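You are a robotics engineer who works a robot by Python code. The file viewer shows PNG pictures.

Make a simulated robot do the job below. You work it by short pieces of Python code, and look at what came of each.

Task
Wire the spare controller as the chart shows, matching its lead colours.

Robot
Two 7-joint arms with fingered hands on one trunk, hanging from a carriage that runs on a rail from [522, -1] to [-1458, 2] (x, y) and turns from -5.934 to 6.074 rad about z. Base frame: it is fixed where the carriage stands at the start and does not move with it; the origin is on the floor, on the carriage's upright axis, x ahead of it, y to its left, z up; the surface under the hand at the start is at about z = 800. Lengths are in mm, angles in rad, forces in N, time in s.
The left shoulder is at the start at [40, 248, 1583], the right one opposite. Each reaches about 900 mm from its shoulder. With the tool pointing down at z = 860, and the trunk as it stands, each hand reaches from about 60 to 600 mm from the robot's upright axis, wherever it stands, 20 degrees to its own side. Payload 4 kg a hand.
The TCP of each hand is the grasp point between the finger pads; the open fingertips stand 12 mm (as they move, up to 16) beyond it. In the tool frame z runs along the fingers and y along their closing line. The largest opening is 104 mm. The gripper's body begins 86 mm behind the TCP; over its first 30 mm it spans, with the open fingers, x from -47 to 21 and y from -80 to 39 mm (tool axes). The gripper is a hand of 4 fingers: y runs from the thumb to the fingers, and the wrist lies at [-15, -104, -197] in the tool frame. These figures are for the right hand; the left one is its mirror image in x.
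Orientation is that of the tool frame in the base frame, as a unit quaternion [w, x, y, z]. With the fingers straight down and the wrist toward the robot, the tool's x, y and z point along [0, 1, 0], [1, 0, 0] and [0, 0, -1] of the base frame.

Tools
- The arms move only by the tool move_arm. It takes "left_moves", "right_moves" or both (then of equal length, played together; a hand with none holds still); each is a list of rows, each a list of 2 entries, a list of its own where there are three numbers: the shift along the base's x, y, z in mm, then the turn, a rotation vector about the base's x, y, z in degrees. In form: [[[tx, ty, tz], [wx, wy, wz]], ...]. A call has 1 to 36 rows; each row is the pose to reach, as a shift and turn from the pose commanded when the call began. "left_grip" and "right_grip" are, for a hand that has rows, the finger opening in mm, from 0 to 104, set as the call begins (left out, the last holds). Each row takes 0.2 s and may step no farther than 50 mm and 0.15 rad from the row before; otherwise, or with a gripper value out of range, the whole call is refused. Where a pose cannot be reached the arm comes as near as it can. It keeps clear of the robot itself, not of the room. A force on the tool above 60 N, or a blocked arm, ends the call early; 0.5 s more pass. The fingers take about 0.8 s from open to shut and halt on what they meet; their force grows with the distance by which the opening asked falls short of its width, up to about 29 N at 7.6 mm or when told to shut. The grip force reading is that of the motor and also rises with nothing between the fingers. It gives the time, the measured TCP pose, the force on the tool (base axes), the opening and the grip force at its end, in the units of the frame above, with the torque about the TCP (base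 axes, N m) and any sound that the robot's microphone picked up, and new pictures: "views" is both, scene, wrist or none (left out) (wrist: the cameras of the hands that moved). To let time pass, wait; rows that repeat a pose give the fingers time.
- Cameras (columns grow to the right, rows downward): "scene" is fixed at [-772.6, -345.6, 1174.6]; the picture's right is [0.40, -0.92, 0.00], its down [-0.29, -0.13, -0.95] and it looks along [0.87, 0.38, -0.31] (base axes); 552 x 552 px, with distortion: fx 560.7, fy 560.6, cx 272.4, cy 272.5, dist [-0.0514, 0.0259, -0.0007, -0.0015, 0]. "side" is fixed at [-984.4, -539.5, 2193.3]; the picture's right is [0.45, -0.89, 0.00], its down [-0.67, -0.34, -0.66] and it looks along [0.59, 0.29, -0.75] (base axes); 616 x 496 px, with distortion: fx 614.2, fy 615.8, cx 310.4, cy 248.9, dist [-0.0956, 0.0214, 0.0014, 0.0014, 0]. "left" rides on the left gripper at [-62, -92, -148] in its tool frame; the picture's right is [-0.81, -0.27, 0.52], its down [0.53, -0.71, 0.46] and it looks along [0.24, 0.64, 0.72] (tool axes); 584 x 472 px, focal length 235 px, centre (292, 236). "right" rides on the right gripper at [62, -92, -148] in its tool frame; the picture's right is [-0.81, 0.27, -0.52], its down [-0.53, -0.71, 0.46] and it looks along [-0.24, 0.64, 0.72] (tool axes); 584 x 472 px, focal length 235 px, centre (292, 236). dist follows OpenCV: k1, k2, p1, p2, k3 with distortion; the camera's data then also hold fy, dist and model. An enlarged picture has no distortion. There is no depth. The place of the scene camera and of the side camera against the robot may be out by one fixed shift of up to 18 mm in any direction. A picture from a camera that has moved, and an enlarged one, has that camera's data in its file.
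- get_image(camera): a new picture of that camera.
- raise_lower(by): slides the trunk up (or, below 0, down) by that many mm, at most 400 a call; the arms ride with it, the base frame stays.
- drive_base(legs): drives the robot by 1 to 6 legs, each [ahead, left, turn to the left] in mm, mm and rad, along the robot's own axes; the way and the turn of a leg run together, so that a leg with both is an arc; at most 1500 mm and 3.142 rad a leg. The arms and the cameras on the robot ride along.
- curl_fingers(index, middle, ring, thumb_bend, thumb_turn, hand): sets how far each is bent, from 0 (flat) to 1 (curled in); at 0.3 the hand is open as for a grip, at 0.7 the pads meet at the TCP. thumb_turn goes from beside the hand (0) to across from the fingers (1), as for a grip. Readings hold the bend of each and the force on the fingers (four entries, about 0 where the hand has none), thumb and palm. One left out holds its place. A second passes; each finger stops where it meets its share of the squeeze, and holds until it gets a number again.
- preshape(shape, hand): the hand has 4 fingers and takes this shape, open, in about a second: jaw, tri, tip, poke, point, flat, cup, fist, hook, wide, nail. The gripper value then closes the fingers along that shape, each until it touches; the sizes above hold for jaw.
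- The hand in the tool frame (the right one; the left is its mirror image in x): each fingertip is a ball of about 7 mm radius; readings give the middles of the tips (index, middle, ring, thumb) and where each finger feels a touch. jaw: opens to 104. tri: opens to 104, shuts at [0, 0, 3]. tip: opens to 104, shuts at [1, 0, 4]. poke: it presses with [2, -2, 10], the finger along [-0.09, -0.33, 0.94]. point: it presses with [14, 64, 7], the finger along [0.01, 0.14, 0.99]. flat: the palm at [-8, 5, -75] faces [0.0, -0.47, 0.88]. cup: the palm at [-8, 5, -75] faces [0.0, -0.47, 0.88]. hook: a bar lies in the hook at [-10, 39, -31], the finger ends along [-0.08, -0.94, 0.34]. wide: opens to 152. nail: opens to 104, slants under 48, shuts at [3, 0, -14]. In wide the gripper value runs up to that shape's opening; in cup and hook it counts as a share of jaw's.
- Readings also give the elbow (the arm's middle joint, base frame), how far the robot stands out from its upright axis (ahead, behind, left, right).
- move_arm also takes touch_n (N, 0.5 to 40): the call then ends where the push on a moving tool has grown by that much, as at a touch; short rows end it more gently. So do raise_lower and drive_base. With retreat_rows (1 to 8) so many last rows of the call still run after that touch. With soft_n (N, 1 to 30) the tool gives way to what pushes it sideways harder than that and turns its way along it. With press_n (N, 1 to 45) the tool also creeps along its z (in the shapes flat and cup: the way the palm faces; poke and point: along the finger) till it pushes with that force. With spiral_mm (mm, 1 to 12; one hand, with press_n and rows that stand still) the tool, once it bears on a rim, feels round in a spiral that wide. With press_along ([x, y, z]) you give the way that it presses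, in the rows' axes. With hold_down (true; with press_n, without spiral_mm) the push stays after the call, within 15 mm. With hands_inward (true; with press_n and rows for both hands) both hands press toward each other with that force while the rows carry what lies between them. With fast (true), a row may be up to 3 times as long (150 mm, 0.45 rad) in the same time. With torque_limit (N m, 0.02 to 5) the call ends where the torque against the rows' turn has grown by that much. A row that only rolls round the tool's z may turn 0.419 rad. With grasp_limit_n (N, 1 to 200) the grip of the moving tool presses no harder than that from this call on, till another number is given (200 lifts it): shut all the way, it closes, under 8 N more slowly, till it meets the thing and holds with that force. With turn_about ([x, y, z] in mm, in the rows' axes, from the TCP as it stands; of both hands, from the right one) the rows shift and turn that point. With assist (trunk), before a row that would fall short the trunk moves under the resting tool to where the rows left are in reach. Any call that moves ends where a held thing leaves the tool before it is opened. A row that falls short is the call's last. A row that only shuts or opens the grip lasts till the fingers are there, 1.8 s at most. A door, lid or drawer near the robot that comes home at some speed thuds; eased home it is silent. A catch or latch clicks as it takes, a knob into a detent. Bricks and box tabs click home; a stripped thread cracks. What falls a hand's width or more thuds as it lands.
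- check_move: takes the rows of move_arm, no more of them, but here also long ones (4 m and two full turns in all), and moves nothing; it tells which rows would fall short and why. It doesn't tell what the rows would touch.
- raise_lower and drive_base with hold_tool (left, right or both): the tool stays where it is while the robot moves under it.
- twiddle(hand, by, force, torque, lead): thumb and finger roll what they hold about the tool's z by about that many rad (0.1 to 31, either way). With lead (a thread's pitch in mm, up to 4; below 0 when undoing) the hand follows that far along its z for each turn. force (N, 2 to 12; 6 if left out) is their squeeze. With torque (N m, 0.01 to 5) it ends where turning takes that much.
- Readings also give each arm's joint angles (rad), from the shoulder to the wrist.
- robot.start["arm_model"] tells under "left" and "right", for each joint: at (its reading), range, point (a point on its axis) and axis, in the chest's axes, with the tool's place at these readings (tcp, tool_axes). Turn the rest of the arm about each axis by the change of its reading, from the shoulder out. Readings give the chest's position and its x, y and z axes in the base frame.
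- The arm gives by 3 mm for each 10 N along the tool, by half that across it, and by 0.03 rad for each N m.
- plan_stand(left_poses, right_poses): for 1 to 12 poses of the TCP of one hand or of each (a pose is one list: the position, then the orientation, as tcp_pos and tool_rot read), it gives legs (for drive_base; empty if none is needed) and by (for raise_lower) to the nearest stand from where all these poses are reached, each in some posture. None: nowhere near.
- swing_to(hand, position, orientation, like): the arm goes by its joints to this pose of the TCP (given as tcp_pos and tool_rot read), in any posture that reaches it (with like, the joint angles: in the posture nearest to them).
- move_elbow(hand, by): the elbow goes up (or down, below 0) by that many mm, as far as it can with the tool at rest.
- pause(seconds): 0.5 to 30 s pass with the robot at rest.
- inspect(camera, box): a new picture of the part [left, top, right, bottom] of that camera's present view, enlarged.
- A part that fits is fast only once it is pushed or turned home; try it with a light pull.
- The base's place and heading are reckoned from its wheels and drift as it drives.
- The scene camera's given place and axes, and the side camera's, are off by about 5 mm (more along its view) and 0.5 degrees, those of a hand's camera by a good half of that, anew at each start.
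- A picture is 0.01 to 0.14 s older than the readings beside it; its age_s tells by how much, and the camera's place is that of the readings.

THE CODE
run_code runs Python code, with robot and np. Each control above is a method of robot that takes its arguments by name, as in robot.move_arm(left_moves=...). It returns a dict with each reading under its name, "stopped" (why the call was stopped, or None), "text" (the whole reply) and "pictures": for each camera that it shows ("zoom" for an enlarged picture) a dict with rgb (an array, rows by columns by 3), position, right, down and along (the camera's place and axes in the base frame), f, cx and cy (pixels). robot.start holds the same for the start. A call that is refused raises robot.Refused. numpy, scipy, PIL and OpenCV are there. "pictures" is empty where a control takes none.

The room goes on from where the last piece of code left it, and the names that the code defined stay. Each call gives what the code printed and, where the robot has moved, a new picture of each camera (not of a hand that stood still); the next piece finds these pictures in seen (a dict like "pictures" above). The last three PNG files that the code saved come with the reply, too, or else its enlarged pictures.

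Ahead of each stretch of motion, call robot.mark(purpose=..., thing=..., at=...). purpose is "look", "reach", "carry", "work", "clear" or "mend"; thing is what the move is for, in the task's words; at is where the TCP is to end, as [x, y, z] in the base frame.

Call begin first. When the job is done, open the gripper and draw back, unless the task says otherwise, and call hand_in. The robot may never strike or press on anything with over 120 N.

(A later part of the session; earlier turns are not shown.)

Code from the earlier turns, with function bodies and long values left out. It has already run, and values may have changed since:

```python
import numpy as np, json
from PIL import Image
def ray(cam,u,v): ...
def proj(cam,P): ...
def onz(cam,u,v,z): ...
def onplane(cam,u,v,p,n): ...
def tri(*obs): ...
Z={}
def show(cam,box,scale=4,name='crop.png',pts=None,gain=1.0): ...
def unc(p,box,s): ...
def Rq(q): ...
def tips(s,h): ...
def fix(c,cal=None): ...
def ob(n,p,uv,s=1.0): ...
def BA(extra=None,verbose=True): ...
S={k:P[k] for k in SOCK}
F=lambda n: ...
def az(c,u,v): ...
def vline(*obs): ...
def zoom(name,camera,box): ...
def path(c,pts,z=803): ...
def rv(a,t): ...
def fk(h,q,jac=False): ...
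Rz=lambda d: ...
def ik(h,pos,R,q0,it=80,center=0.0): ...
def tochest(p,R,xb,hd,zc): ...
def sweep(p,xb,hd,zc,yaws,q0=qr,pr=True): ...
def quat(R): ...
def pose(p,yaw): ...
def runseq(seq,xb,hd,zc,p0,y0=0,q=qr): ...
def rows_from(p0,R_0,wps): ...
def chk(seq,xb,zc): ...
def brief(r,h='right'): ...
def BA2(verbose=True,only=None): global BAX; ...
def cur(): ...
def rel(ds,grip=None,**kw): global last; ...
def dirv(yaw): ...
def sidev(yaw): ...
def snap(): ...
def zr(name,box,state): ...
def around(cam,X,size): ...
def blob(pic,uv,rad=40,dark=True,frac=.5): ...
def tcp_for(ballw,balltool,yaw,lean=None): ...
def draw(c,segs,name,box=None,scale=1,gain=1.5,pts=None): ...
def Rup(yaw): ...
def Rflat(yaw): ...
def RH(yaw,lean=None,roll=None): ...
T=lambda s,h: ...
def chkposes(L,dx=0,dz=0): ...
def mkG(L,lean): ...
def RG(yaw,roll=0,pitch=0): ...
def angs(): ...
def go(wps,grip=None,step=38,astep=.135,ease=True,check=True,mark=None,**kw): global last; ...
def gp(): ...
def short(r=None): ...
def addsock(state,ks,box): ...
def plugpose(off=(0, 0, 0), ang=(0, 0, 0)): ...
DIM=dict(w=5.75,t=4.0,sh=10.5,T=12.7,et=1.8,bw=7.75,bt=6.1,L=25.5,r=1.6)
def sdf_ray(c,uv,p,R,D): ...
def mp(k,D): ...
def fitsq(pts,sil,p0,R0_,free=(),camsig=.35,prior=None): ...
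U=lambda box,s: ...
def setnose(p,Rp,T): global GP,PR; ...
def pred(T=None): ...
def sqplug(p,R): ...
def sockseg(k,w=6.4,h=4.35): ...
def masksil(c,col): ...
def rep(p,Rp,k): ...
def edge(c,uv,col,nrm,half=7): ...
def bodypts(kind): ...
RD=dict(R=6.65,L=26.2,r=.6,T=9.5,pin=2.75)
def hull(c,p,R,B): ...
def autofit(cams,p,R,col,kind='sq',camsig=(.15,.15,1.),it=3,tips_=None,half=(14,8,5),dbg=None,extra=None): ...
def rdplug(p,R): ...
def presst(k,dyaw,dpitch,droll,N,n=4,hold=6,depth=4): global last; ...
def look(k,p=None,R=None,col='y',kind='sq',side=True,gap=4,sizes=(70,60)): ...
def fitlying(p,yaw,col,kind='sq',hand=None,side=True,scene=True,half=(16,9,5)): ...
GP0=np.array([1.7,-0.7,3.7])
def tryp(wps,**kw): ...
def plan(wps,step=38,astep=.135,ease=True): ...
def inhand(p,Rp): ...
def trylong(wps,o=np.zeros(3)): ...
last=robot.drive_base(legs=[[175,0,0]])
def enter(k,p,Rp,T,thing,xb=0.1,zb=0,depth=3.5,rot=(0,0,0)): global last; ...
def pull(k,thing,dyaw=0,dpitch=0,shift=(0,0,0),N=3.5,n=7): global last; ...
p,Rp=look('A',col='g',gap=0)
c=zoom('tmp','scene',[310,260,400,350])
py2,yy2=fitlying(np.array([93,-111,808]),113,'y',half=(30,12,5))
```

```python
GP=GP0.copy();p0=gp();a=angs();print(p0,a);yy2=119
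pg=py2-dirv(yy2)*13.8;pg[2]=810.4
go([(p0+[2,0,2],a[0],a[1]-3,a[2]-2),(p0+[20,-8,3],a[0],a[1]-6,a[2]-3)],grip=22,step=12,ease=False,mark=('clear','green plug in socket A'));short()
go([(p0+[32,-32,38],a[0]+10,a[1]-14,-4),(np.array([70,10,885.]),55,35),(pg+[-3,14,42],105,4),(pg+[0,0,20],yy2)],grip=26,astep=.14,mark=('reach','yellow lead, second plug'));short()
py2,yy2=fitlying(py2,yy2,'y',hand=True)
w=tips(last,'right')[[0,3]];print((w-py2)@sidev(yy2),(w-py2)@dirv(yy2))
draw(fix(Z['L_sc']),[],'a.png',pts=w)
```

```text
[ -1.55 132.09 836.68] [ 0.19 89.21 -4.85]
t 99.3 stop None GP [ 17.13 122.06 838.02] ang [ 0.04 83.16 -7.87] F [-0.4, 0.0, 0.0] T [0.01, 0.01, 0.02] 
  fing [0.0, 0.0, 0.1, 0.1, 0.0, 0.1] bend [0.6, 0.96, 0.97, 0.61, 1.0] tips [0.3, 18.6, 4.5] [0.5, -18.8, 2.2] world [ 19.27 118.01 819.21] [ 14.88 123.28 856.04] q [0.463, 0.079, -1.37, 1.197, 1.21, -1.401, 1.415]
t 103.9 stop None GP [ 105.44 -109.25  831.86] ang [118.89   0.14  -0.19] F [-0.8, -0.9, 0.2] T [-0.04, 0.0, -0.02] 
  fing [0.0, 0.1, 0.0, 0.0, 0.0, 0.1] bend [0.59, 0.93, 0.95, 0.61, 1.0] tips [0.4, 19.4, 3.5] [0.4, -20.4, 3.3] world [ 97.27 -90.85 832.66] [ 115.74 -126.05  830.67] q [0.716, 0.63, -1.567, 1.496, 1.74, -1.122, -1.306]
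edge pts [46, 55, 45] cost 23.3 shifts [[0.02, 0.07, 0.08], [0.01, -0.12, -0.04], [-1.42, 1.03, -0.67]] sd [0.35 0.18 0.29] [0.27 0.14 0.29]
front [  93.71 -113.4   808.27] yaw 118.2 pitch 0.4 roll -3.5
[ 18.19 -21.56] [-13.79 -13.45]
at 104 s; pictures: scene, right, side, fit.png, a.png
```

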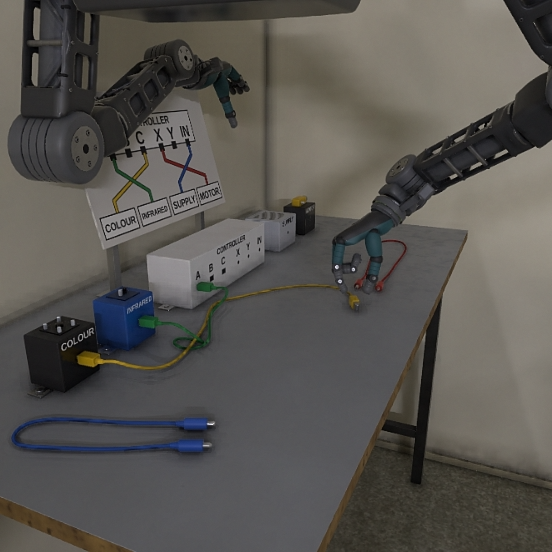

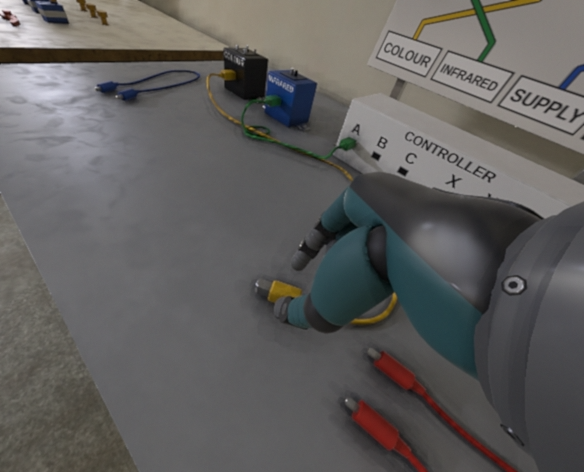

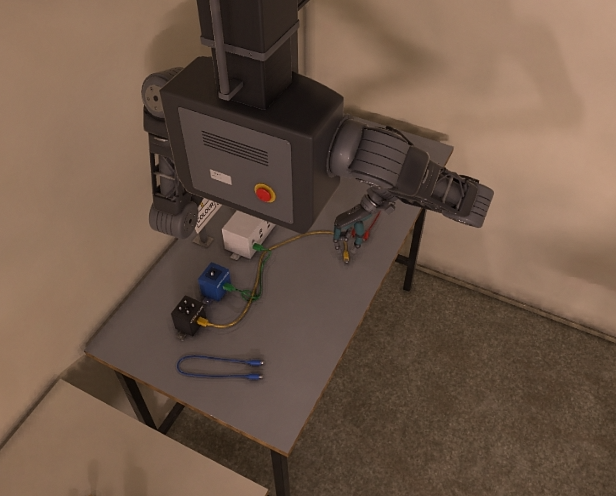

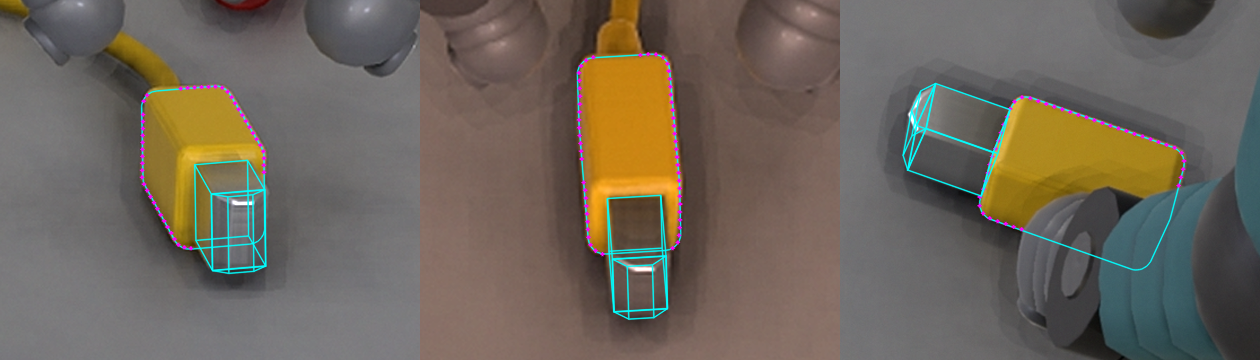

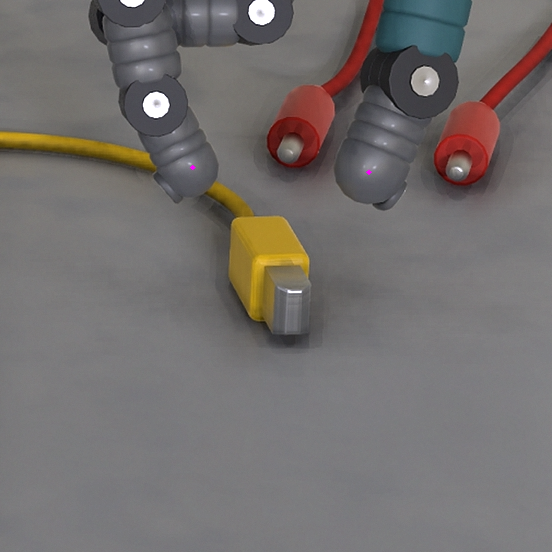

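```python
t=gp()+sidev(yy2)*1.2-dirv(yy2)*1.0;t[2]=810.6
go([(t,118.5)],step=8,mark=('reach','yellow lead, second plug'));short()
rel([[0,0,0]],grip=0);short();print(last['right_gripper_force'],last['right_grip_width'])
p,Rp,dc=autofit([zoom('L_sc','scene',around('scene',py2,70)),zoom('L_si','side',around('side',py2,60)),zr('L_r',[225,235,323,314],snap())],py2,Rup(yy2),'y',dbg=True,camsig=[.15,.15,1]);inhand(p,Rp);Image.open('fit.png').save('a.png')
assert last['right_gripper_force']>8 and last['right_grip_width']>3
setnose(p,Rp,DIM['T']);p0=gp();tg=S['C']+[0,-10,1]
go([(p0+[0,2,20],118),(np.array([72,-30,865.]),85,25),(np.array([76,70,866.]),30,68,-1),(tg+[0,-18,7],2,87,-2),(tg,0,89,-2.5)],astep=.14,mark=('carry','yellow lead to socket C'));short()
p,Rp=pred();p,Rp=look('C',p,Rp,'y');inhand(p,Rp)
```

```text
t 105.2 stop None GP [ 107.91 -106.13  812.07] ang [118.4    0.06   0.01] F [-0.3, 0.4, 2.1] T [-0.04, -0.04, 0.01] 
  fing [0.1, 0.0, 0.1, 0.1, 2.3, 0.0] bend [0.59, 0.93, 0.95, 0.61, 1.0] tips [0.4, 19.4, 3.5] [0.4, -20.4, 3.3] world [ 99.91 -87.67 812.89] [ 118.07 -123.02  810.85] q [0.702, 0.586, -1.585, 1.41, 1.758, -1.1, -1.351]
t 106.7 stop None GP [ 106.41 -105.83  810.37] ang [118.4    0.06   0.01] F [-0.8, 0.2, 0.1] T [-0.03, 0.03, 0.01] 
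  fing [13.3, 0.1, 0.0, 0.0, 13.6, 0.0] bend [0.67, 0.97, 0.99, 0.67, 1.0] tips [1.4, 11.7, 3.7] [1.0, -10.6, 2.4] world [101.02 -94.68 810.95] [ 111.94 -114.16  810.76] q [0.7, 0.586, -1.585, 1.408, 1.758, -1.098, -1.353]
13.1 7.2
edge pts [33, 48, 45] cost 29.8 shifts [[-0.01, 0.12, 0.04], [0.03, -0.17, -0.02], [-1.74, 1.3, -1.67]] sd [0.37 0.22 0.31] [0.32 0.18 0.29]
front face in grasp frame [-0.44 15.29 -1.8 ] axis [-0.01  1.    0.01] wide [ 0.08 -0.01  1.  ]
t 111.4 stop None GP [ 85.96 133.31 836.91] ang [ 0.12 89.02 -2.38] F [-0.3, -0.1, 0.5] T [0.0, -0.05, 0.01] 
  fing [12.6, 0.0, 0.0, 0.0, 12.5, 0.1] bend [0.66, 1.0, 1.0, 0.67, 1.0] tips [1.4, 11.7, 3.7] [1.0, -10.6, 2.4] world [ 88.56 104.11 825.17] [ 87.97 104.69 847.49] q [0.607, -0.002, -1.388, 0.846, 1.504, -1.407, 1.105]
edge pts [53, 51, 44] cost 28.2 shifts [[0.05, 0.03, 0.09], [-0.03, -0.01, -0.06], [-5.1, -0.47, -1.66]] sd [0.36 0.22 0.3 ] [0.42 0.17 0.26]
front [ 87.67 119.97 836.51] nose end [ 87.62 132.8  836.13] at face [-0.32  0.   -0.52] gap 23.96 yaw 0.2 pitch -1.7 wide axis tilt -2.0
front face in grasp frame [ 0.38 14.81 -0.06] axis [-0.01  1.   -0.  ] wide [0.05 0.   1.  ]
at 111 s; pictures: scene, right, side, a.png, fit.png
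```

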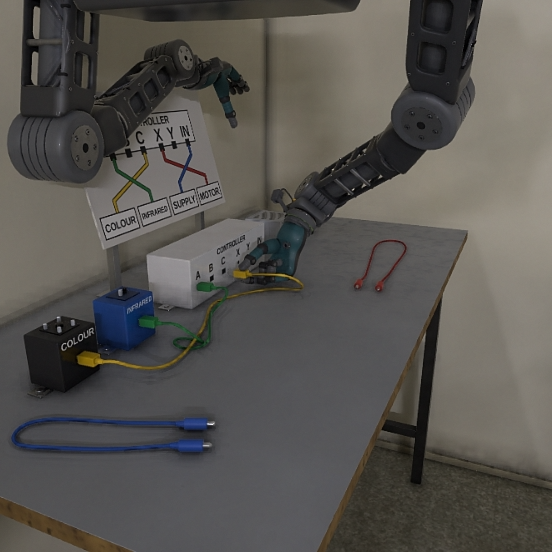

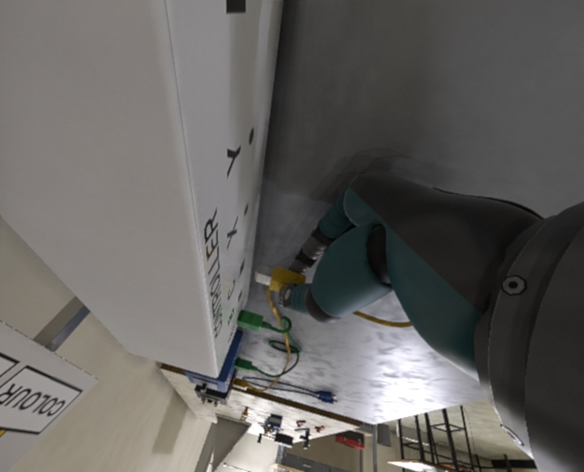

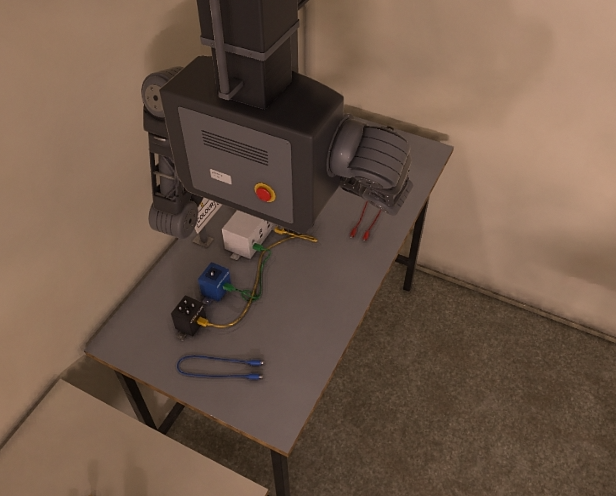

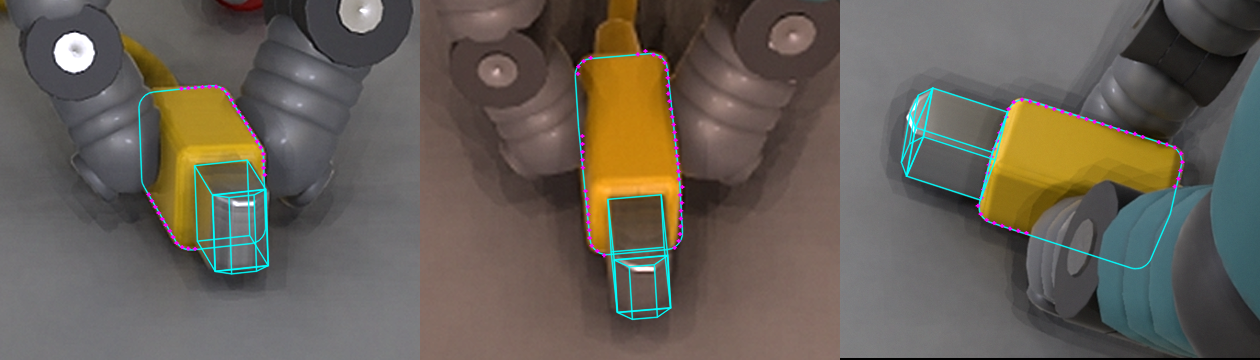

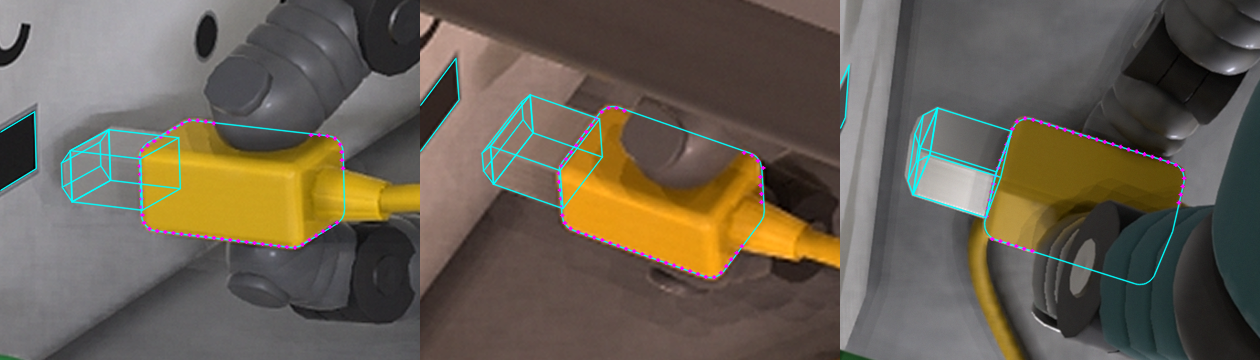

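```python
enter('C',p,Rp,DIM['T'],'plug the yellow lead into socket C',rot=(-1,-1.5,0))
p,Rp=look('C',col='y',gap=10);Image.open('fit.png').save('a.png')
if S['C'][1]-p[1]<11.0:
    presst('C',-2,-6,0,17,n=5,hold=6,depth=4)
    p,Rp=look('C',col='y',gap=1)
```

```text
shift [ 0.37 11.13  0.2 ]
t 112.8 stop None GP [ 88.31 146.62 836.99] ang [-0.18 87.68 -3.32] F [-0.4, -2.5, 0.8] T [0.01, 0.0, 0.05] 
  fing [11.9, 0.0, 0.1, 0.0, 12.6, 0.0] bend [0.66, 1.0, 1.0, 0.67, 1.0] tips [1.4, 11.7, 3.7] [1.3, -11.5, 2.9] world [ 91.06 117.22 825.79] [ 89.5  118.71 848.91] q [0.635, -0.037, -1.436, 0.826, 1.524, -1.377, 1.133]
edge pts [52, 52, 44] cost 25.1 shifts [[0.04, 0.03, 0.07], [-0.03, -0.0, -0.05], [-3.4, -1.19, -1.59]] sd [0.35 0.22 0.29] [0.42 0.17 0.24]
front [ 88.33 133.95 836.68] nose end [ 88.03 146.77 836.19] at face [ 0.21  0.   -0.03] gap 9.98 yaw 1.3 pitch -2.2 wide axis tilt -0.9
t 115.3 stop None GP [ 88.41 159.52 834.68] ang [-1.88 87.19 -9.91] F [0.9, -12.2, -0.3] T [-0.02, 0.01, 0.0] 
  fing [27.6, 0.1, 0.0, 0.1, 27.4, 0.1] bend [0.66, 1.0, 1.0, 0.67, 1.0] tips [1.2, 12.0, 3.8] [-1.3, -8.9, 1.4] world [ 90.22 128.76 826.68] [ 89.32 129.71 847.83] q [0.653, -0.087, -1.461, 0.805, 1.48, -1.396, 1.276] heard: snap
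edge pts [52, 51, 22] cost 22.6 shifts [[0.0, 0.12, 0.06], [0.01, -0.08, -0.04], [-3.75, -0.84, -0.84]] sd [0.34 0.23 0.28] [0.47 0.2  0.31]
front [ 88.53 144.37 836.21] nose end [ 88.41 157.2  835.84] at face [ 0.64  0.   -0.11] gap -0.44 yaw 0.5 pitch -1.7 wide axis tilt -1.1
at 115 s; pictures: scene, right, side, a.png, fit.png
```

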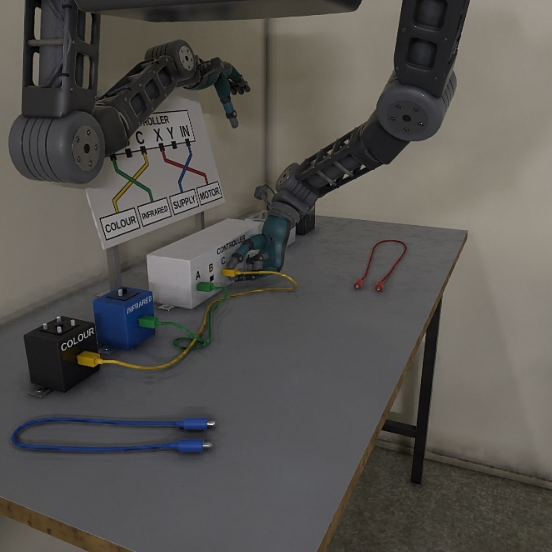

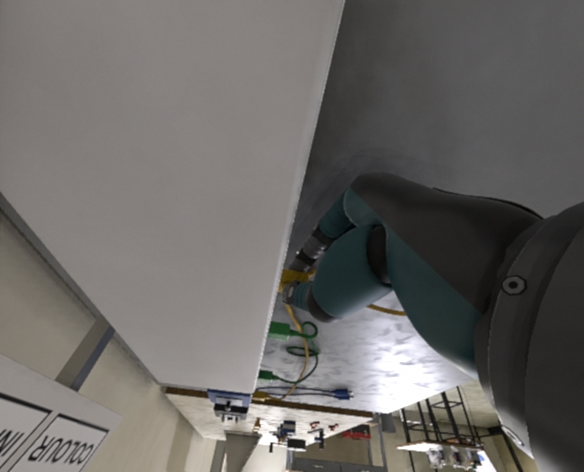

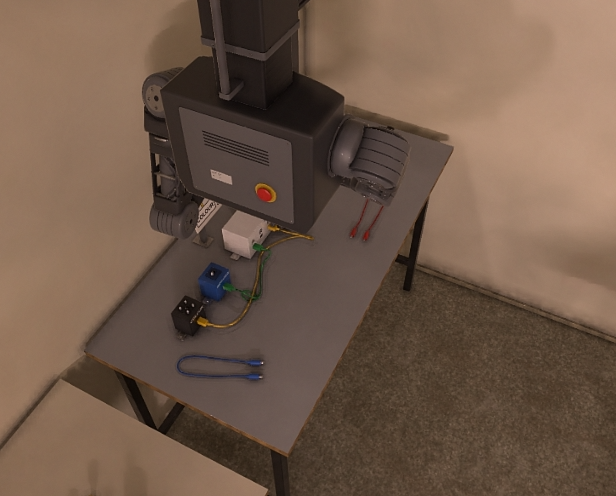

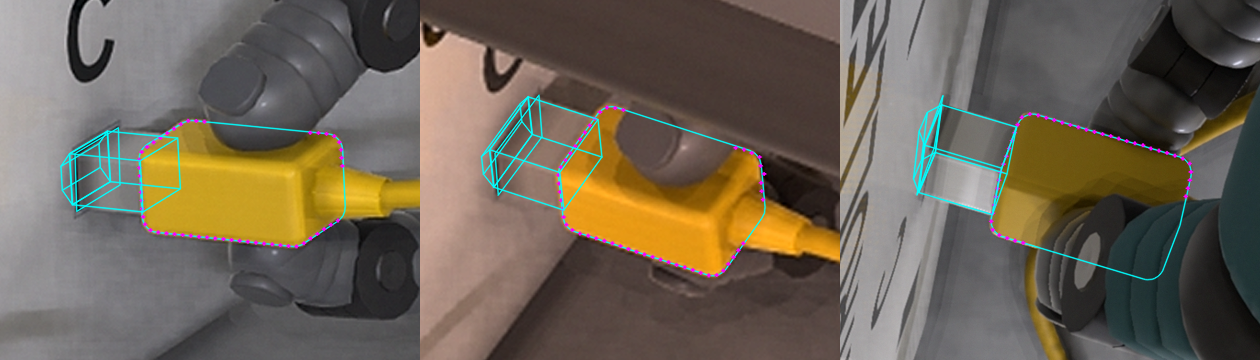

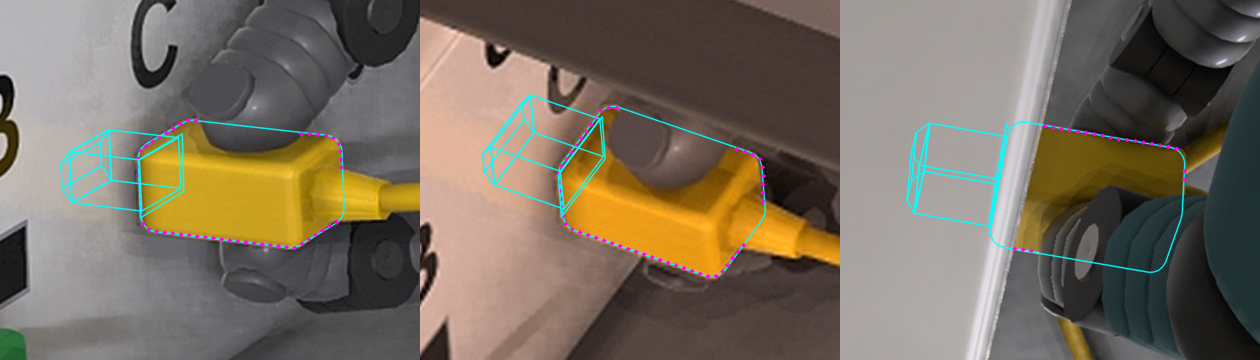

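```python
pull('C','the yellow plug in socket C',1,3,(0,0,-2.5))
p,Rp=look('C',col='y',gap=0);Image.open('fit.png').save('a.png')
pb1,yb1=fitlying(np.array([-321,-58,806.8]),204,'b',kind='rd',half=(24,12,5))
c=zoom('tmp','side',[170,200,400,385]);Image.fromarray(c['rgb']).save('b.png')
```

```text
t 116.9 stop None GP [ 87.01 157.71 837.05] ang [-1.11 87.48 -5.93] F [0.3, 3.0, -0.8] T [0.08, -0.07, 0.0] 
  fing [27.1, 0.0, 0.1, 0.0, 26.7, 0.0] bend [0.66, 1.0, 1.0, 0.67, 1.0] tips [0.8, 11.5, 4.1] [2.6, -10.1, 1.2] world [ 88.69 127.42 827.41] [ 89.93 130.73 848.99] q [0.637, -0.051, -1.44, 0.838, 1.496, -1.382, 1.211]
edge pts [52, 50, 3] cost 17.9 shifts [[0.01, 0.05, 0.03], [-0.01, -0.03, -0.04], [0.05, -1.29, 0.05]] sd [0.34 0.22 0.26] [0.46 0.24 0.38]
front [ 88.2  143.99 836.76] nose end [ 88.65 156.77 835.57] at face [0.3  0.   0.44] gap -0.07 yaw -2.0 pitch -5.3 wide axis tilt -2.2
edge pts [43, 61] cost 43.0 shifts [[0.02, 0.12, 0.05], [-0.02, -0.13, -0.08]] sd [0.33 0.27 0.4 ] [0.61 0.5  0.51]
front [-319.5   -58.05  805.41] yaw 208.4 pitch -5.3 roll 0.2
at 117 s; pictures: scene, right, side, a.png, fit.png, b.png
```

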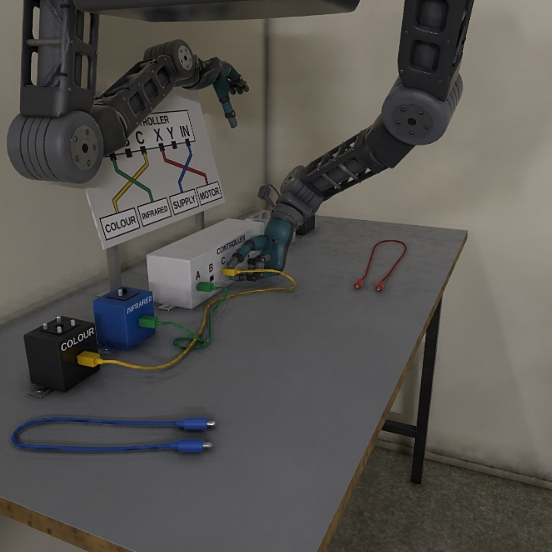

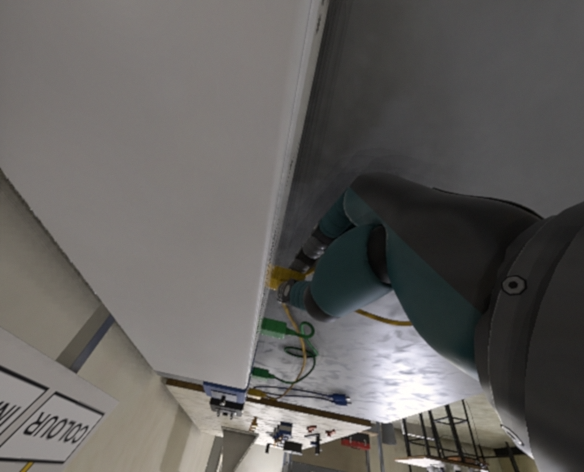

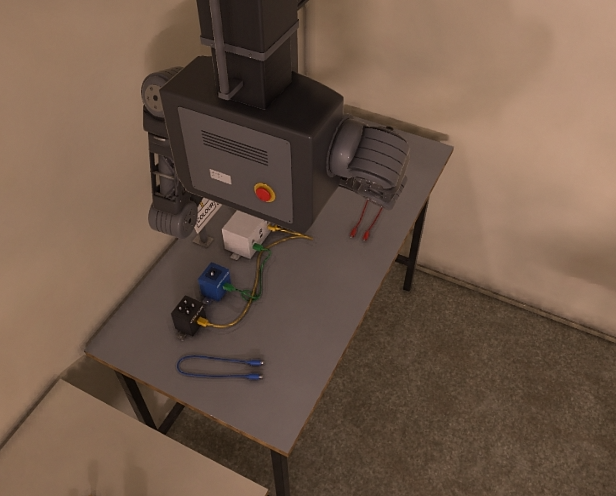

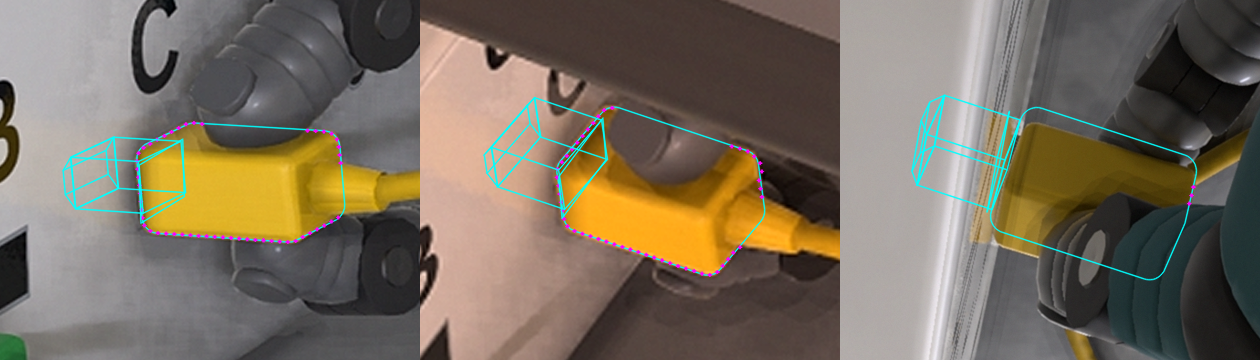

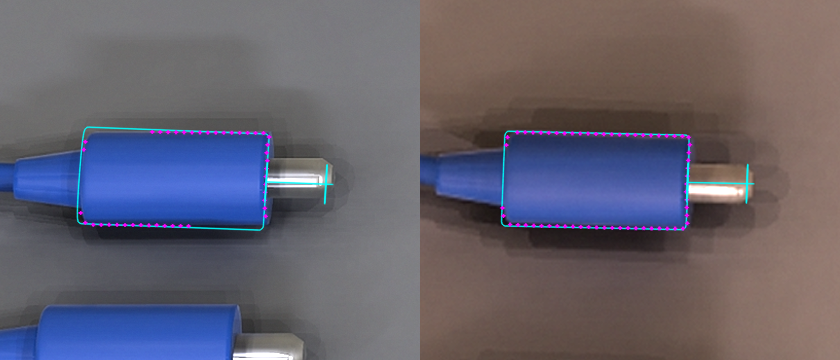

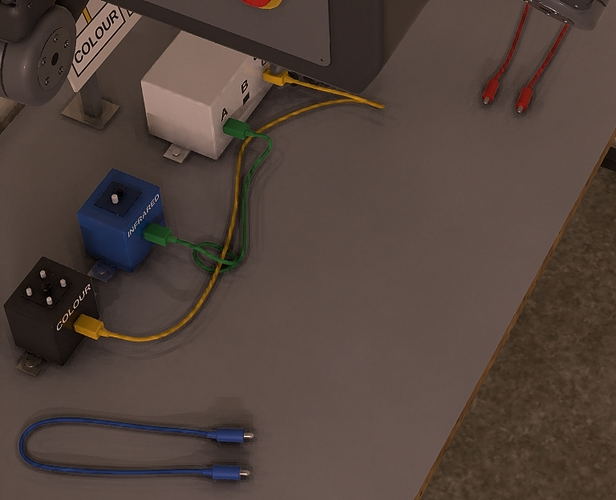

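```python
cams=[fix(Z['L_sc']),fix(Z['L_si'])]
for R_,L_ in [(6.5,26),(6.4,26),(6.4,25.6),(6.3,25.8),(6.5,25.6)]:
    RD.update(R=R_,L=L_,T=10.2)
    p,Rp,dc=autofit(cams,np.array([-320.5,-58,806.6]),Rup(204.5),'b','rd',camsig=[.15,.15],dbg=True,half=(14,9,6),extra=lambda p,R,dc:[(p[2]-806.7)/.7,R[2,0]/.03,R[2,2]/.01])
    print(R_,L_,p,np.degrees(np.arctan2(-Rp[0,0],Rp[1,0]))%360,np.degrees(np.arcsin(Rp[2,0])))
```

```text
edge pts [62, 63] cost 53.3 shifts [[0.04, 0.16, 0.05], [-0.04, -0.16, -0.08]] sd [0.33 0.31 0.4 ] [0.59 0.37 0.43]
6.5 26 [-319.6   -58.1   805.67] 208.27802857723128 -4.338889673718387
edge pts [60, 63] cost 34.2 shifts [[0.01, 0.19, 0.03], [-0.01, -0.19, -0.06]] sd [0.3  0.38 0.36] [0.58 0.38 0.43]
6.4 26 [-320.03  -58.16  806.17] 206.83618630554164 -2.4540754734073675
edge pts [62, 62] cost 29.7 shifts [[0.02, 0.18, 0.04], [-0.02, -0.18, -0.06]] sd [0.3  0.34 0.35] [0.58 0.36 0.4 ]
6.4 25.6 [-320.11  -58.14  806.23] 206.3776390984211 -1.991418643728528
edge pts [63, 63] cost 31.0 shifts [[-0.02, 0.13, 0.01], [0.02, -0.13, -0.03]] sd [0.28 0.25 0.33] [0.57 0.37 0.39]
6.3 25.8 [-320.26  -58.29  806.46] 206.44836366648673 -1.907610699499597
edge pts [63, 61] cost 45.4 shifts [[0.06, 0.15, 0.06], [-0.06, -0.15, -0.09]] sd [0.33 0.29 0.4 ] [0.6  0.37 0.41]
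6.5 25.6 [-319.76  -58.06  805.82] 207.4343982624785 -3.327227510694807
at 117 s; pictures: fit.png
```

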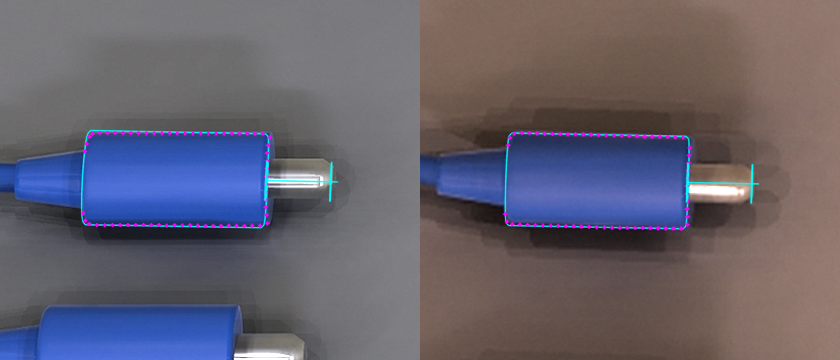

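```python
RD.update(R=6.37,L=25.6,T=9.8,r=.3)
pb1=np.array([-320.6,-58.3,806.6]);yb1=205
GP=GP0.copy();p0=gp();a=angs();print(p0,a)
go([(p0+[2,0,1],a[0],a[1]-3,a[2]-2),(p0+[20,-8,2],a[0],a[1]-6,a[2]-3)],grip=22,step=12,ease=False,mark=('clear','yellow plug in socket C'));short()
G=mkG([0,26,1.6],18);a=angs()
pg=pb1-dirv(yb1)*14;pg[2]=810
go([(p0+[24,-30,40],a[0]+8,a[1]-10,-4),(np.array([-90,10,895.]),90,35),(pg+[22,10,45],185,3),(pg+[0,0,20],yb1)],grip=25,astep=.142,mark=('reach','blue lead, first plug'));short()
w=tips(last,'right')[[0,3]];print((w-pb1)@sidev(yb1),(w-pb1)@dirv(yb1))
c=zoom('L_sc','scene',around('scene',pb1+[0,0,10],80));draw(c,[],'a.png',pts=w)
c=zr('L_r',around('right',pb1,110),snap());draw(c,rdplug(pb1,Rup(yb1)),'b.png',pts=w)
```

```text
[ 88.21 129.65 839.44] [-1.11 87.48 -5.93]
t 118.0 stop None GP [108.38 117.09 839.66] ang [-0.93 81.58 -9.54] F [0.0, -0.7, 0.7] T [-0.01, 0.02, 0.0] 
  fing [0.1, 0.0, 0.1, 0.1, 0.0, 0.0] bend [0.61, 0.96, 0.97, 0.61, 1.0] tips [-0.2, 17.6, 2.5] [2.1, -19.1, 2.9] world [112.38 111.48 822.56] [105.58 120.64 857.52] q [0.681, -0.017, -1.47, 0.92, 1.421, -1.375, 1.295]
t 124.6 stop None GP [-326.27  -44.12  831.2 ] ang [205.43   0.07   0.55] F [-0.2, 0.8, -0.1] T [0.0, 0.02, 0.0] 
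  fing [0.1, 0.0, 0.0, 0.0, 0.0, 0.1] bend [0.6, 0.93, 0.95, 0.59, 1.0] tips [0.2, 19.0, 3.8] [0.4, -21.4, 2.6] world [-344.8   -50.97  831.75] [-308.05  -34.16  830.64] q [0.15, 0.0, -2.128, 1.524, 0.867, -1.651, -1.365]
[ 18.83 -21.57] [-16.87 -16.58]
at 125 s; pictures: scene, right, side, a.png, b.png
```

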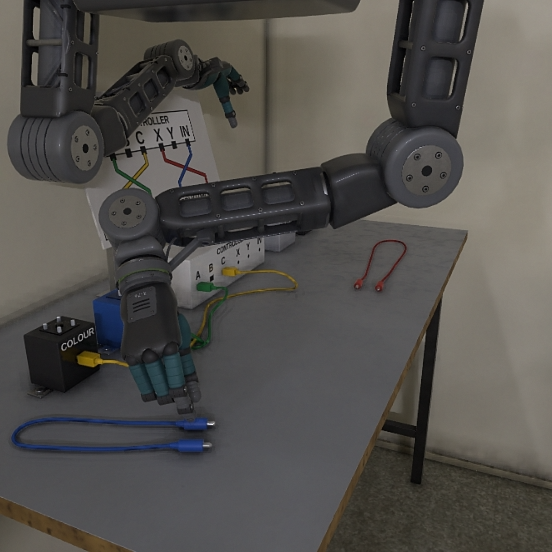

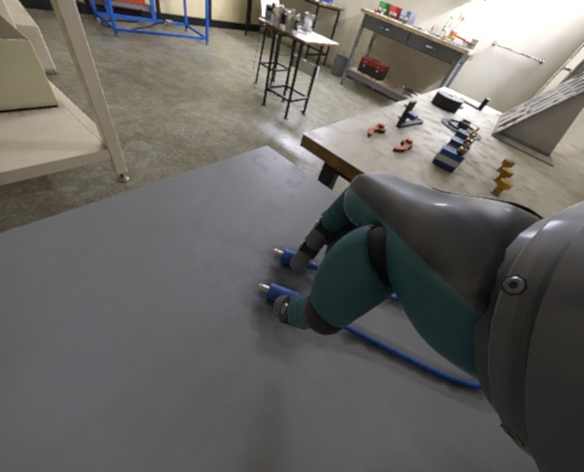

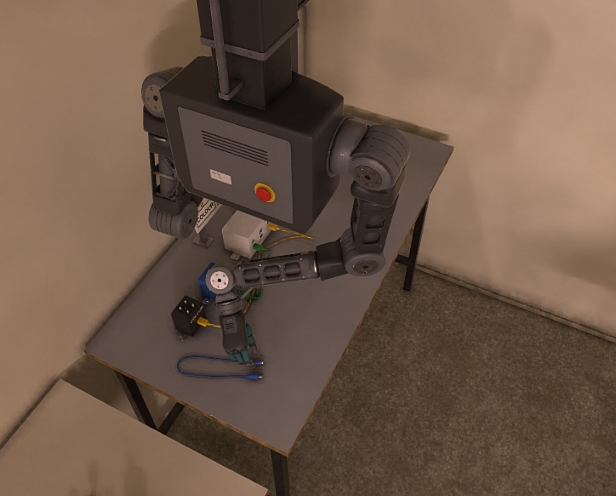

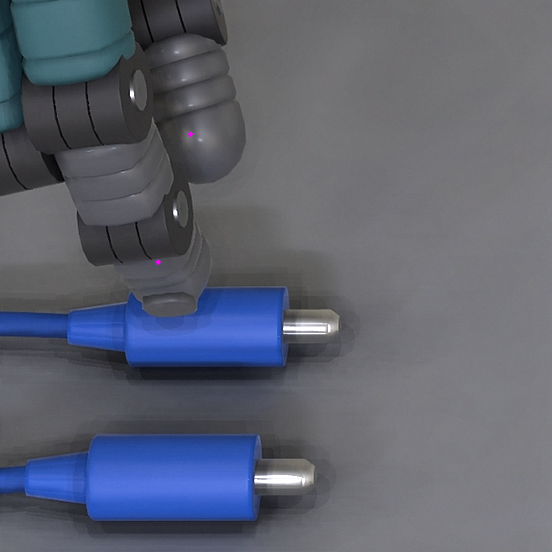

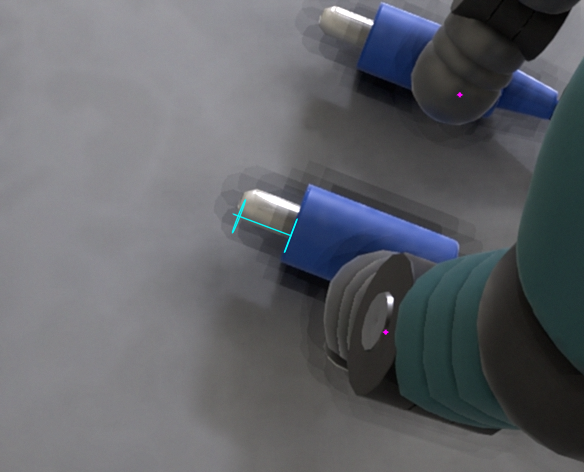

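```python
t=gp()+sidev(yb1)*2.2;t[2]=809.4
go([(t,yb1)],step=8,mark=('reach','blue lead, first plug'));short()
rel([[0,0,0]],grip=0);short();print(last['right_gripper_force'],last['right_grip_width'])
def rdfit(p,R,col,side=True,scene=True,half=(16,9,6),dbg=True,sizes=(70,60),hand=True):
    X=p-R[:,0]*6;cams=[];sig=[]
    if scene:cams.append(zoom('L_sc','scene',around('scene',X,sizes[0])));sig.append(.15)
    if side:cams.append(zoom('L_si','side',around('side',X,sizes[1])));sig.append(.15)
    if hand:cams.append(zr('L_r',[225,235,323,314],snap()));sig.append(1.)
    y0=R[:,1].copy();z0=R[:,2].copy()
    return autofit(cams,p,R,col,'rd',camsig=sig,dbg=dbg,half=half,extra=lambda p,R,dc:[(R[:,1]@z0)/.01])[:2]
p,Rp=rdfit(pb1,Rup(yb1),'b');inhand(p,Rp)
```

```text
t 125.9 stop None GP [-328.21  -45.5   810.16] ang [204.62   0.22  -0.28] F [0.7, 1.6, 5.3] T [0.04, -0.1, 0.01] 
  fing [0.0, 0.1, 0.0, 0.0, 5.6, 0.1] bend [0.6, 0.93, 0.95, 0.59, 1.0] tips [0.2, 19.0, 3.8] [0.8, -20.5, 3.2] world [-346.83  -52.09  810.69] [-310.48  -36.68  809.28] q [0.098, 0.026, -2.079, 1.463, 0.798, -1.627, -1.436]
t 127.6 stop None GP [-327.92  -45.4   810.66] ang [204.69   0.05  -0.31] F [1.3, 1.7, 7.3] T [-0.03, -0.04, 0.01] 
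  fing [24.5, 0.1, 0.0, 0.0, 27.3, 0.1] bend [0.7, 0.96, 0.98, 0.67, 1.0] tips [1.6, 7.0, 2.1] [1.7, -12.1, 2.7] world [-335.12  -47.92  812.59] [-317.56  -40.54  810.95] q [0.098, 0.024, -2.077, 1.463, 0.799, -1.63, -1.438]
29.3 4.4
edge pts [39, 32, 22] cost 31.4 shifts [[-0.01, 0.06, -0.0], [0.02, -0.04, -0.0], [-1.52, -0.78, 0.36]] sd [0.31 0.21 0.36] [0.57 0.71 0.58]
front face in grasp frame [-1.72 15.23 -3.74] axis [-0.06  1.   -0.03] wide [-0.    0.03  1.  ]
at 128 s; pictures: scene, right, side, fit.png
```

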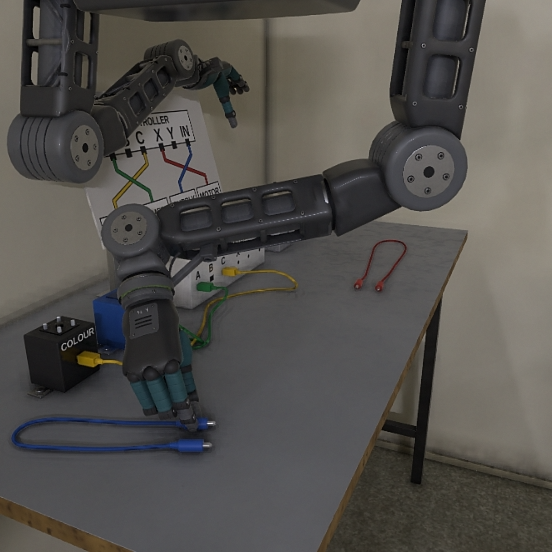

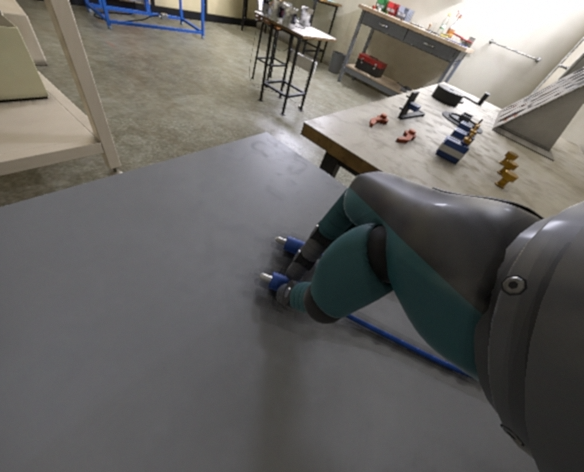

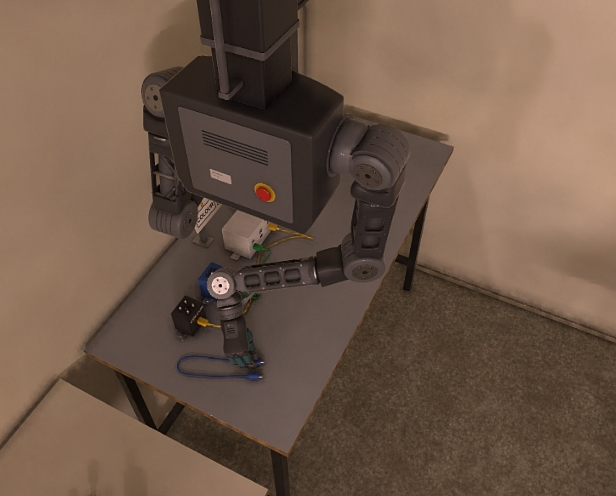

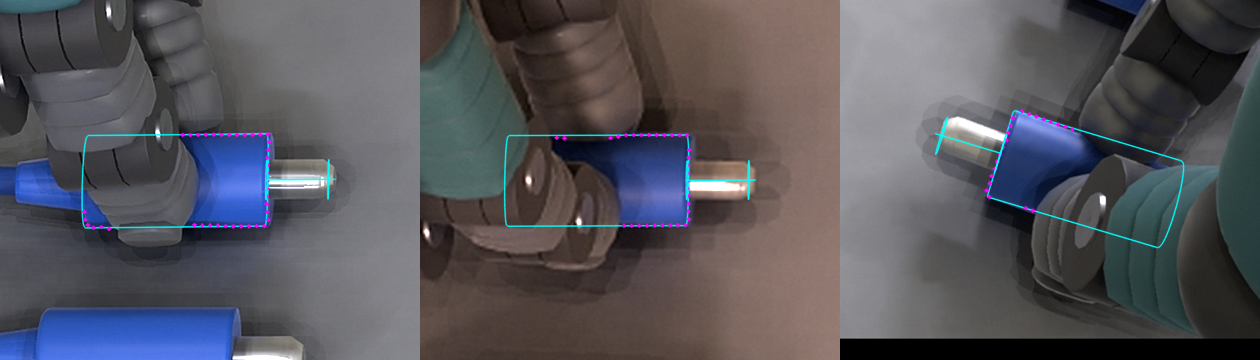

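```python
robot.mark(purpose='carry',thing='blue lead to SUPPLY',at=(cur()[0]+[0,0,24]).round(1).tolist())
rel([[0,0,4],[0,0,10],[0,0,17],[0,0,24]]);short();print(last['right_gripper_force'],last['right_grip_width'])
p,Rp=rdfit(p+[0,0,22],Rp,'b',half=(26,12,6));inhand(p,Rp)
```

```text
t 128.9 stop stopped in row 4 (right hand): the held thing left the tool; the commanded pose is now the measured one GP [-328.01  -46.21  824.47] ang [204.79   0.06  -0.05] F [-0.9, -0.1, 0.4] T [0.03, 0.01, 0.03] 
  fing [0.0, 0.1, 0.0, 0.0, 0.1, 0.0] bend [0.71, 0.94, 0.96, 0.7, 1.0] tips [2.2, 2.2, 3.3] [0.1, -4.9, 2.3] world [-330.49  -47.69  825.17] [-324.91  -42.72  825.06] q [0.105, 0.037, -2.075, 1.513, 0.801, -1.658, -1.412] stopped in row 4 (right hand): the held thing left the tool; the commanded pose is now the measured one
29.2 0.0
edge pts [0, 0, 3] cost 1.4 shifts [[-0.0, -0.0, 0.0], [0.0, 0.0, -0.0], [0.05, -0.0, 0.02]] sd [ 4.75  2.74 16.44] [0.58 4.94 8.16]
front face in grasp frame [-4.82 16.06  9.78] axis [-0.07  1.   -0.05] wide [-0.    0.05  1.  ]
at 129 s; pictures: scene, right, side, fit.png
```

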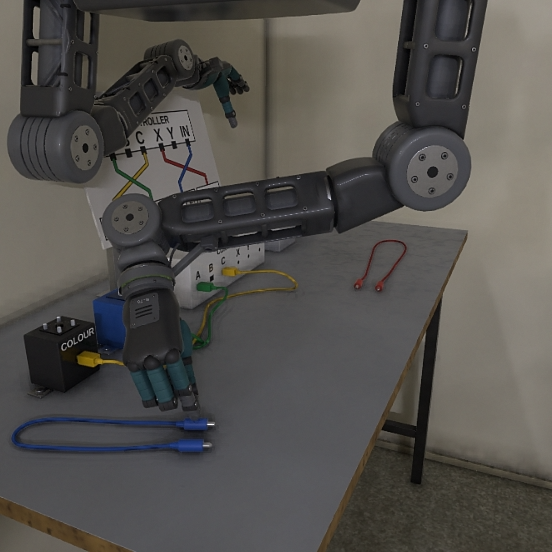

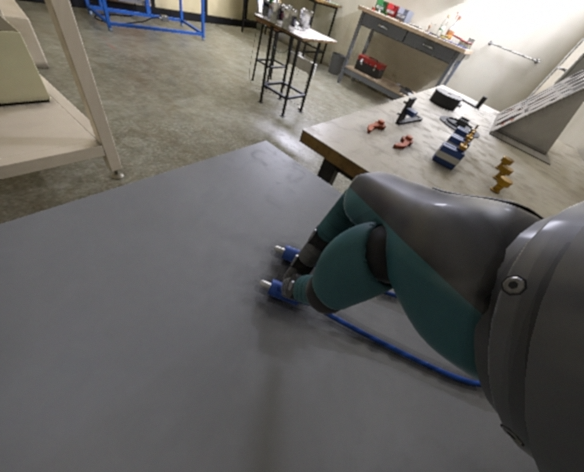

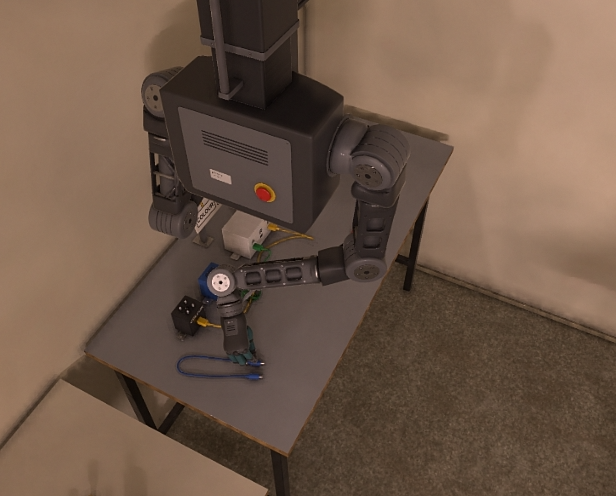

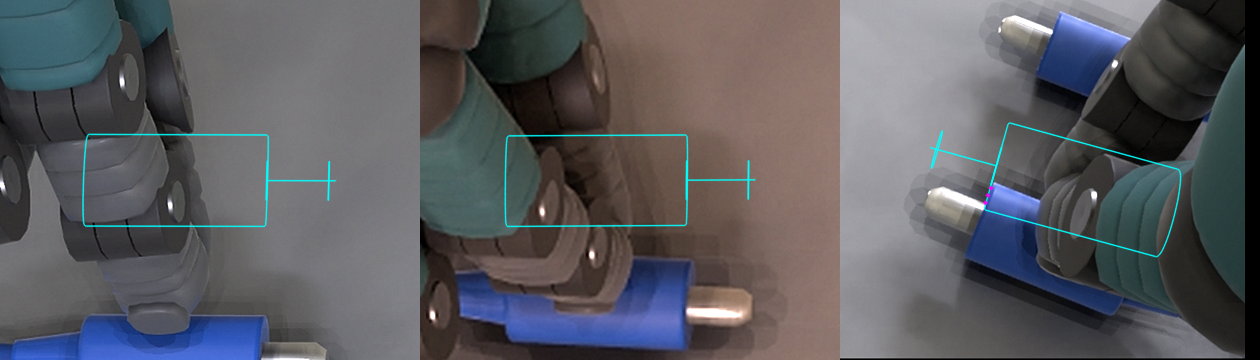

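```python
G=mkG([0,26,1.0],8);t=gp();t[2]=836
go([(t,yb1)],step=10,astep=.07,mark=('mend','blue lead, first plug'))
last=robot.preshape(shape='nail',hand='right');short()
pb1,yb1=fitlying(pb1,yb1,'b',kind='rd',half=(22,10,6))
```

```text
t 131.1 stop None GP [-328.59  -45.96  835.04] ang [204.85  -0.28  -0.15] F [0.1, 0.1, 0.2] T [0.02, -0.01, 0.01] 
  fing [0.0, 0.1, 0.1, 0.0, 0.1, 0.1] bend [0.34, 0.94, 0.96, 0.34, 0.99] tips [0.4, 54.1, 3.0] [-0.3, -52.8, 3.6] world [-378.94  -67.45  837.91] [-282.08  -22.52  832.63] q [0.14, 0.145, -2.072, 1.689, 0.747, -1.581, -1.487]
edge pts [40, 40] cost 15.4 shifts [[-0.03, 0.18, 0.02], [0.03, -0.19, -0.03]] sd [0.3  0.36 0.35] [0.57 0.68 0.75]
front [-321.26  -58.87  806.6 ] yaw 206.2 pitch -3.0 roll -0.0
at 132 s; pictures: scene, right, side, fit.png
```

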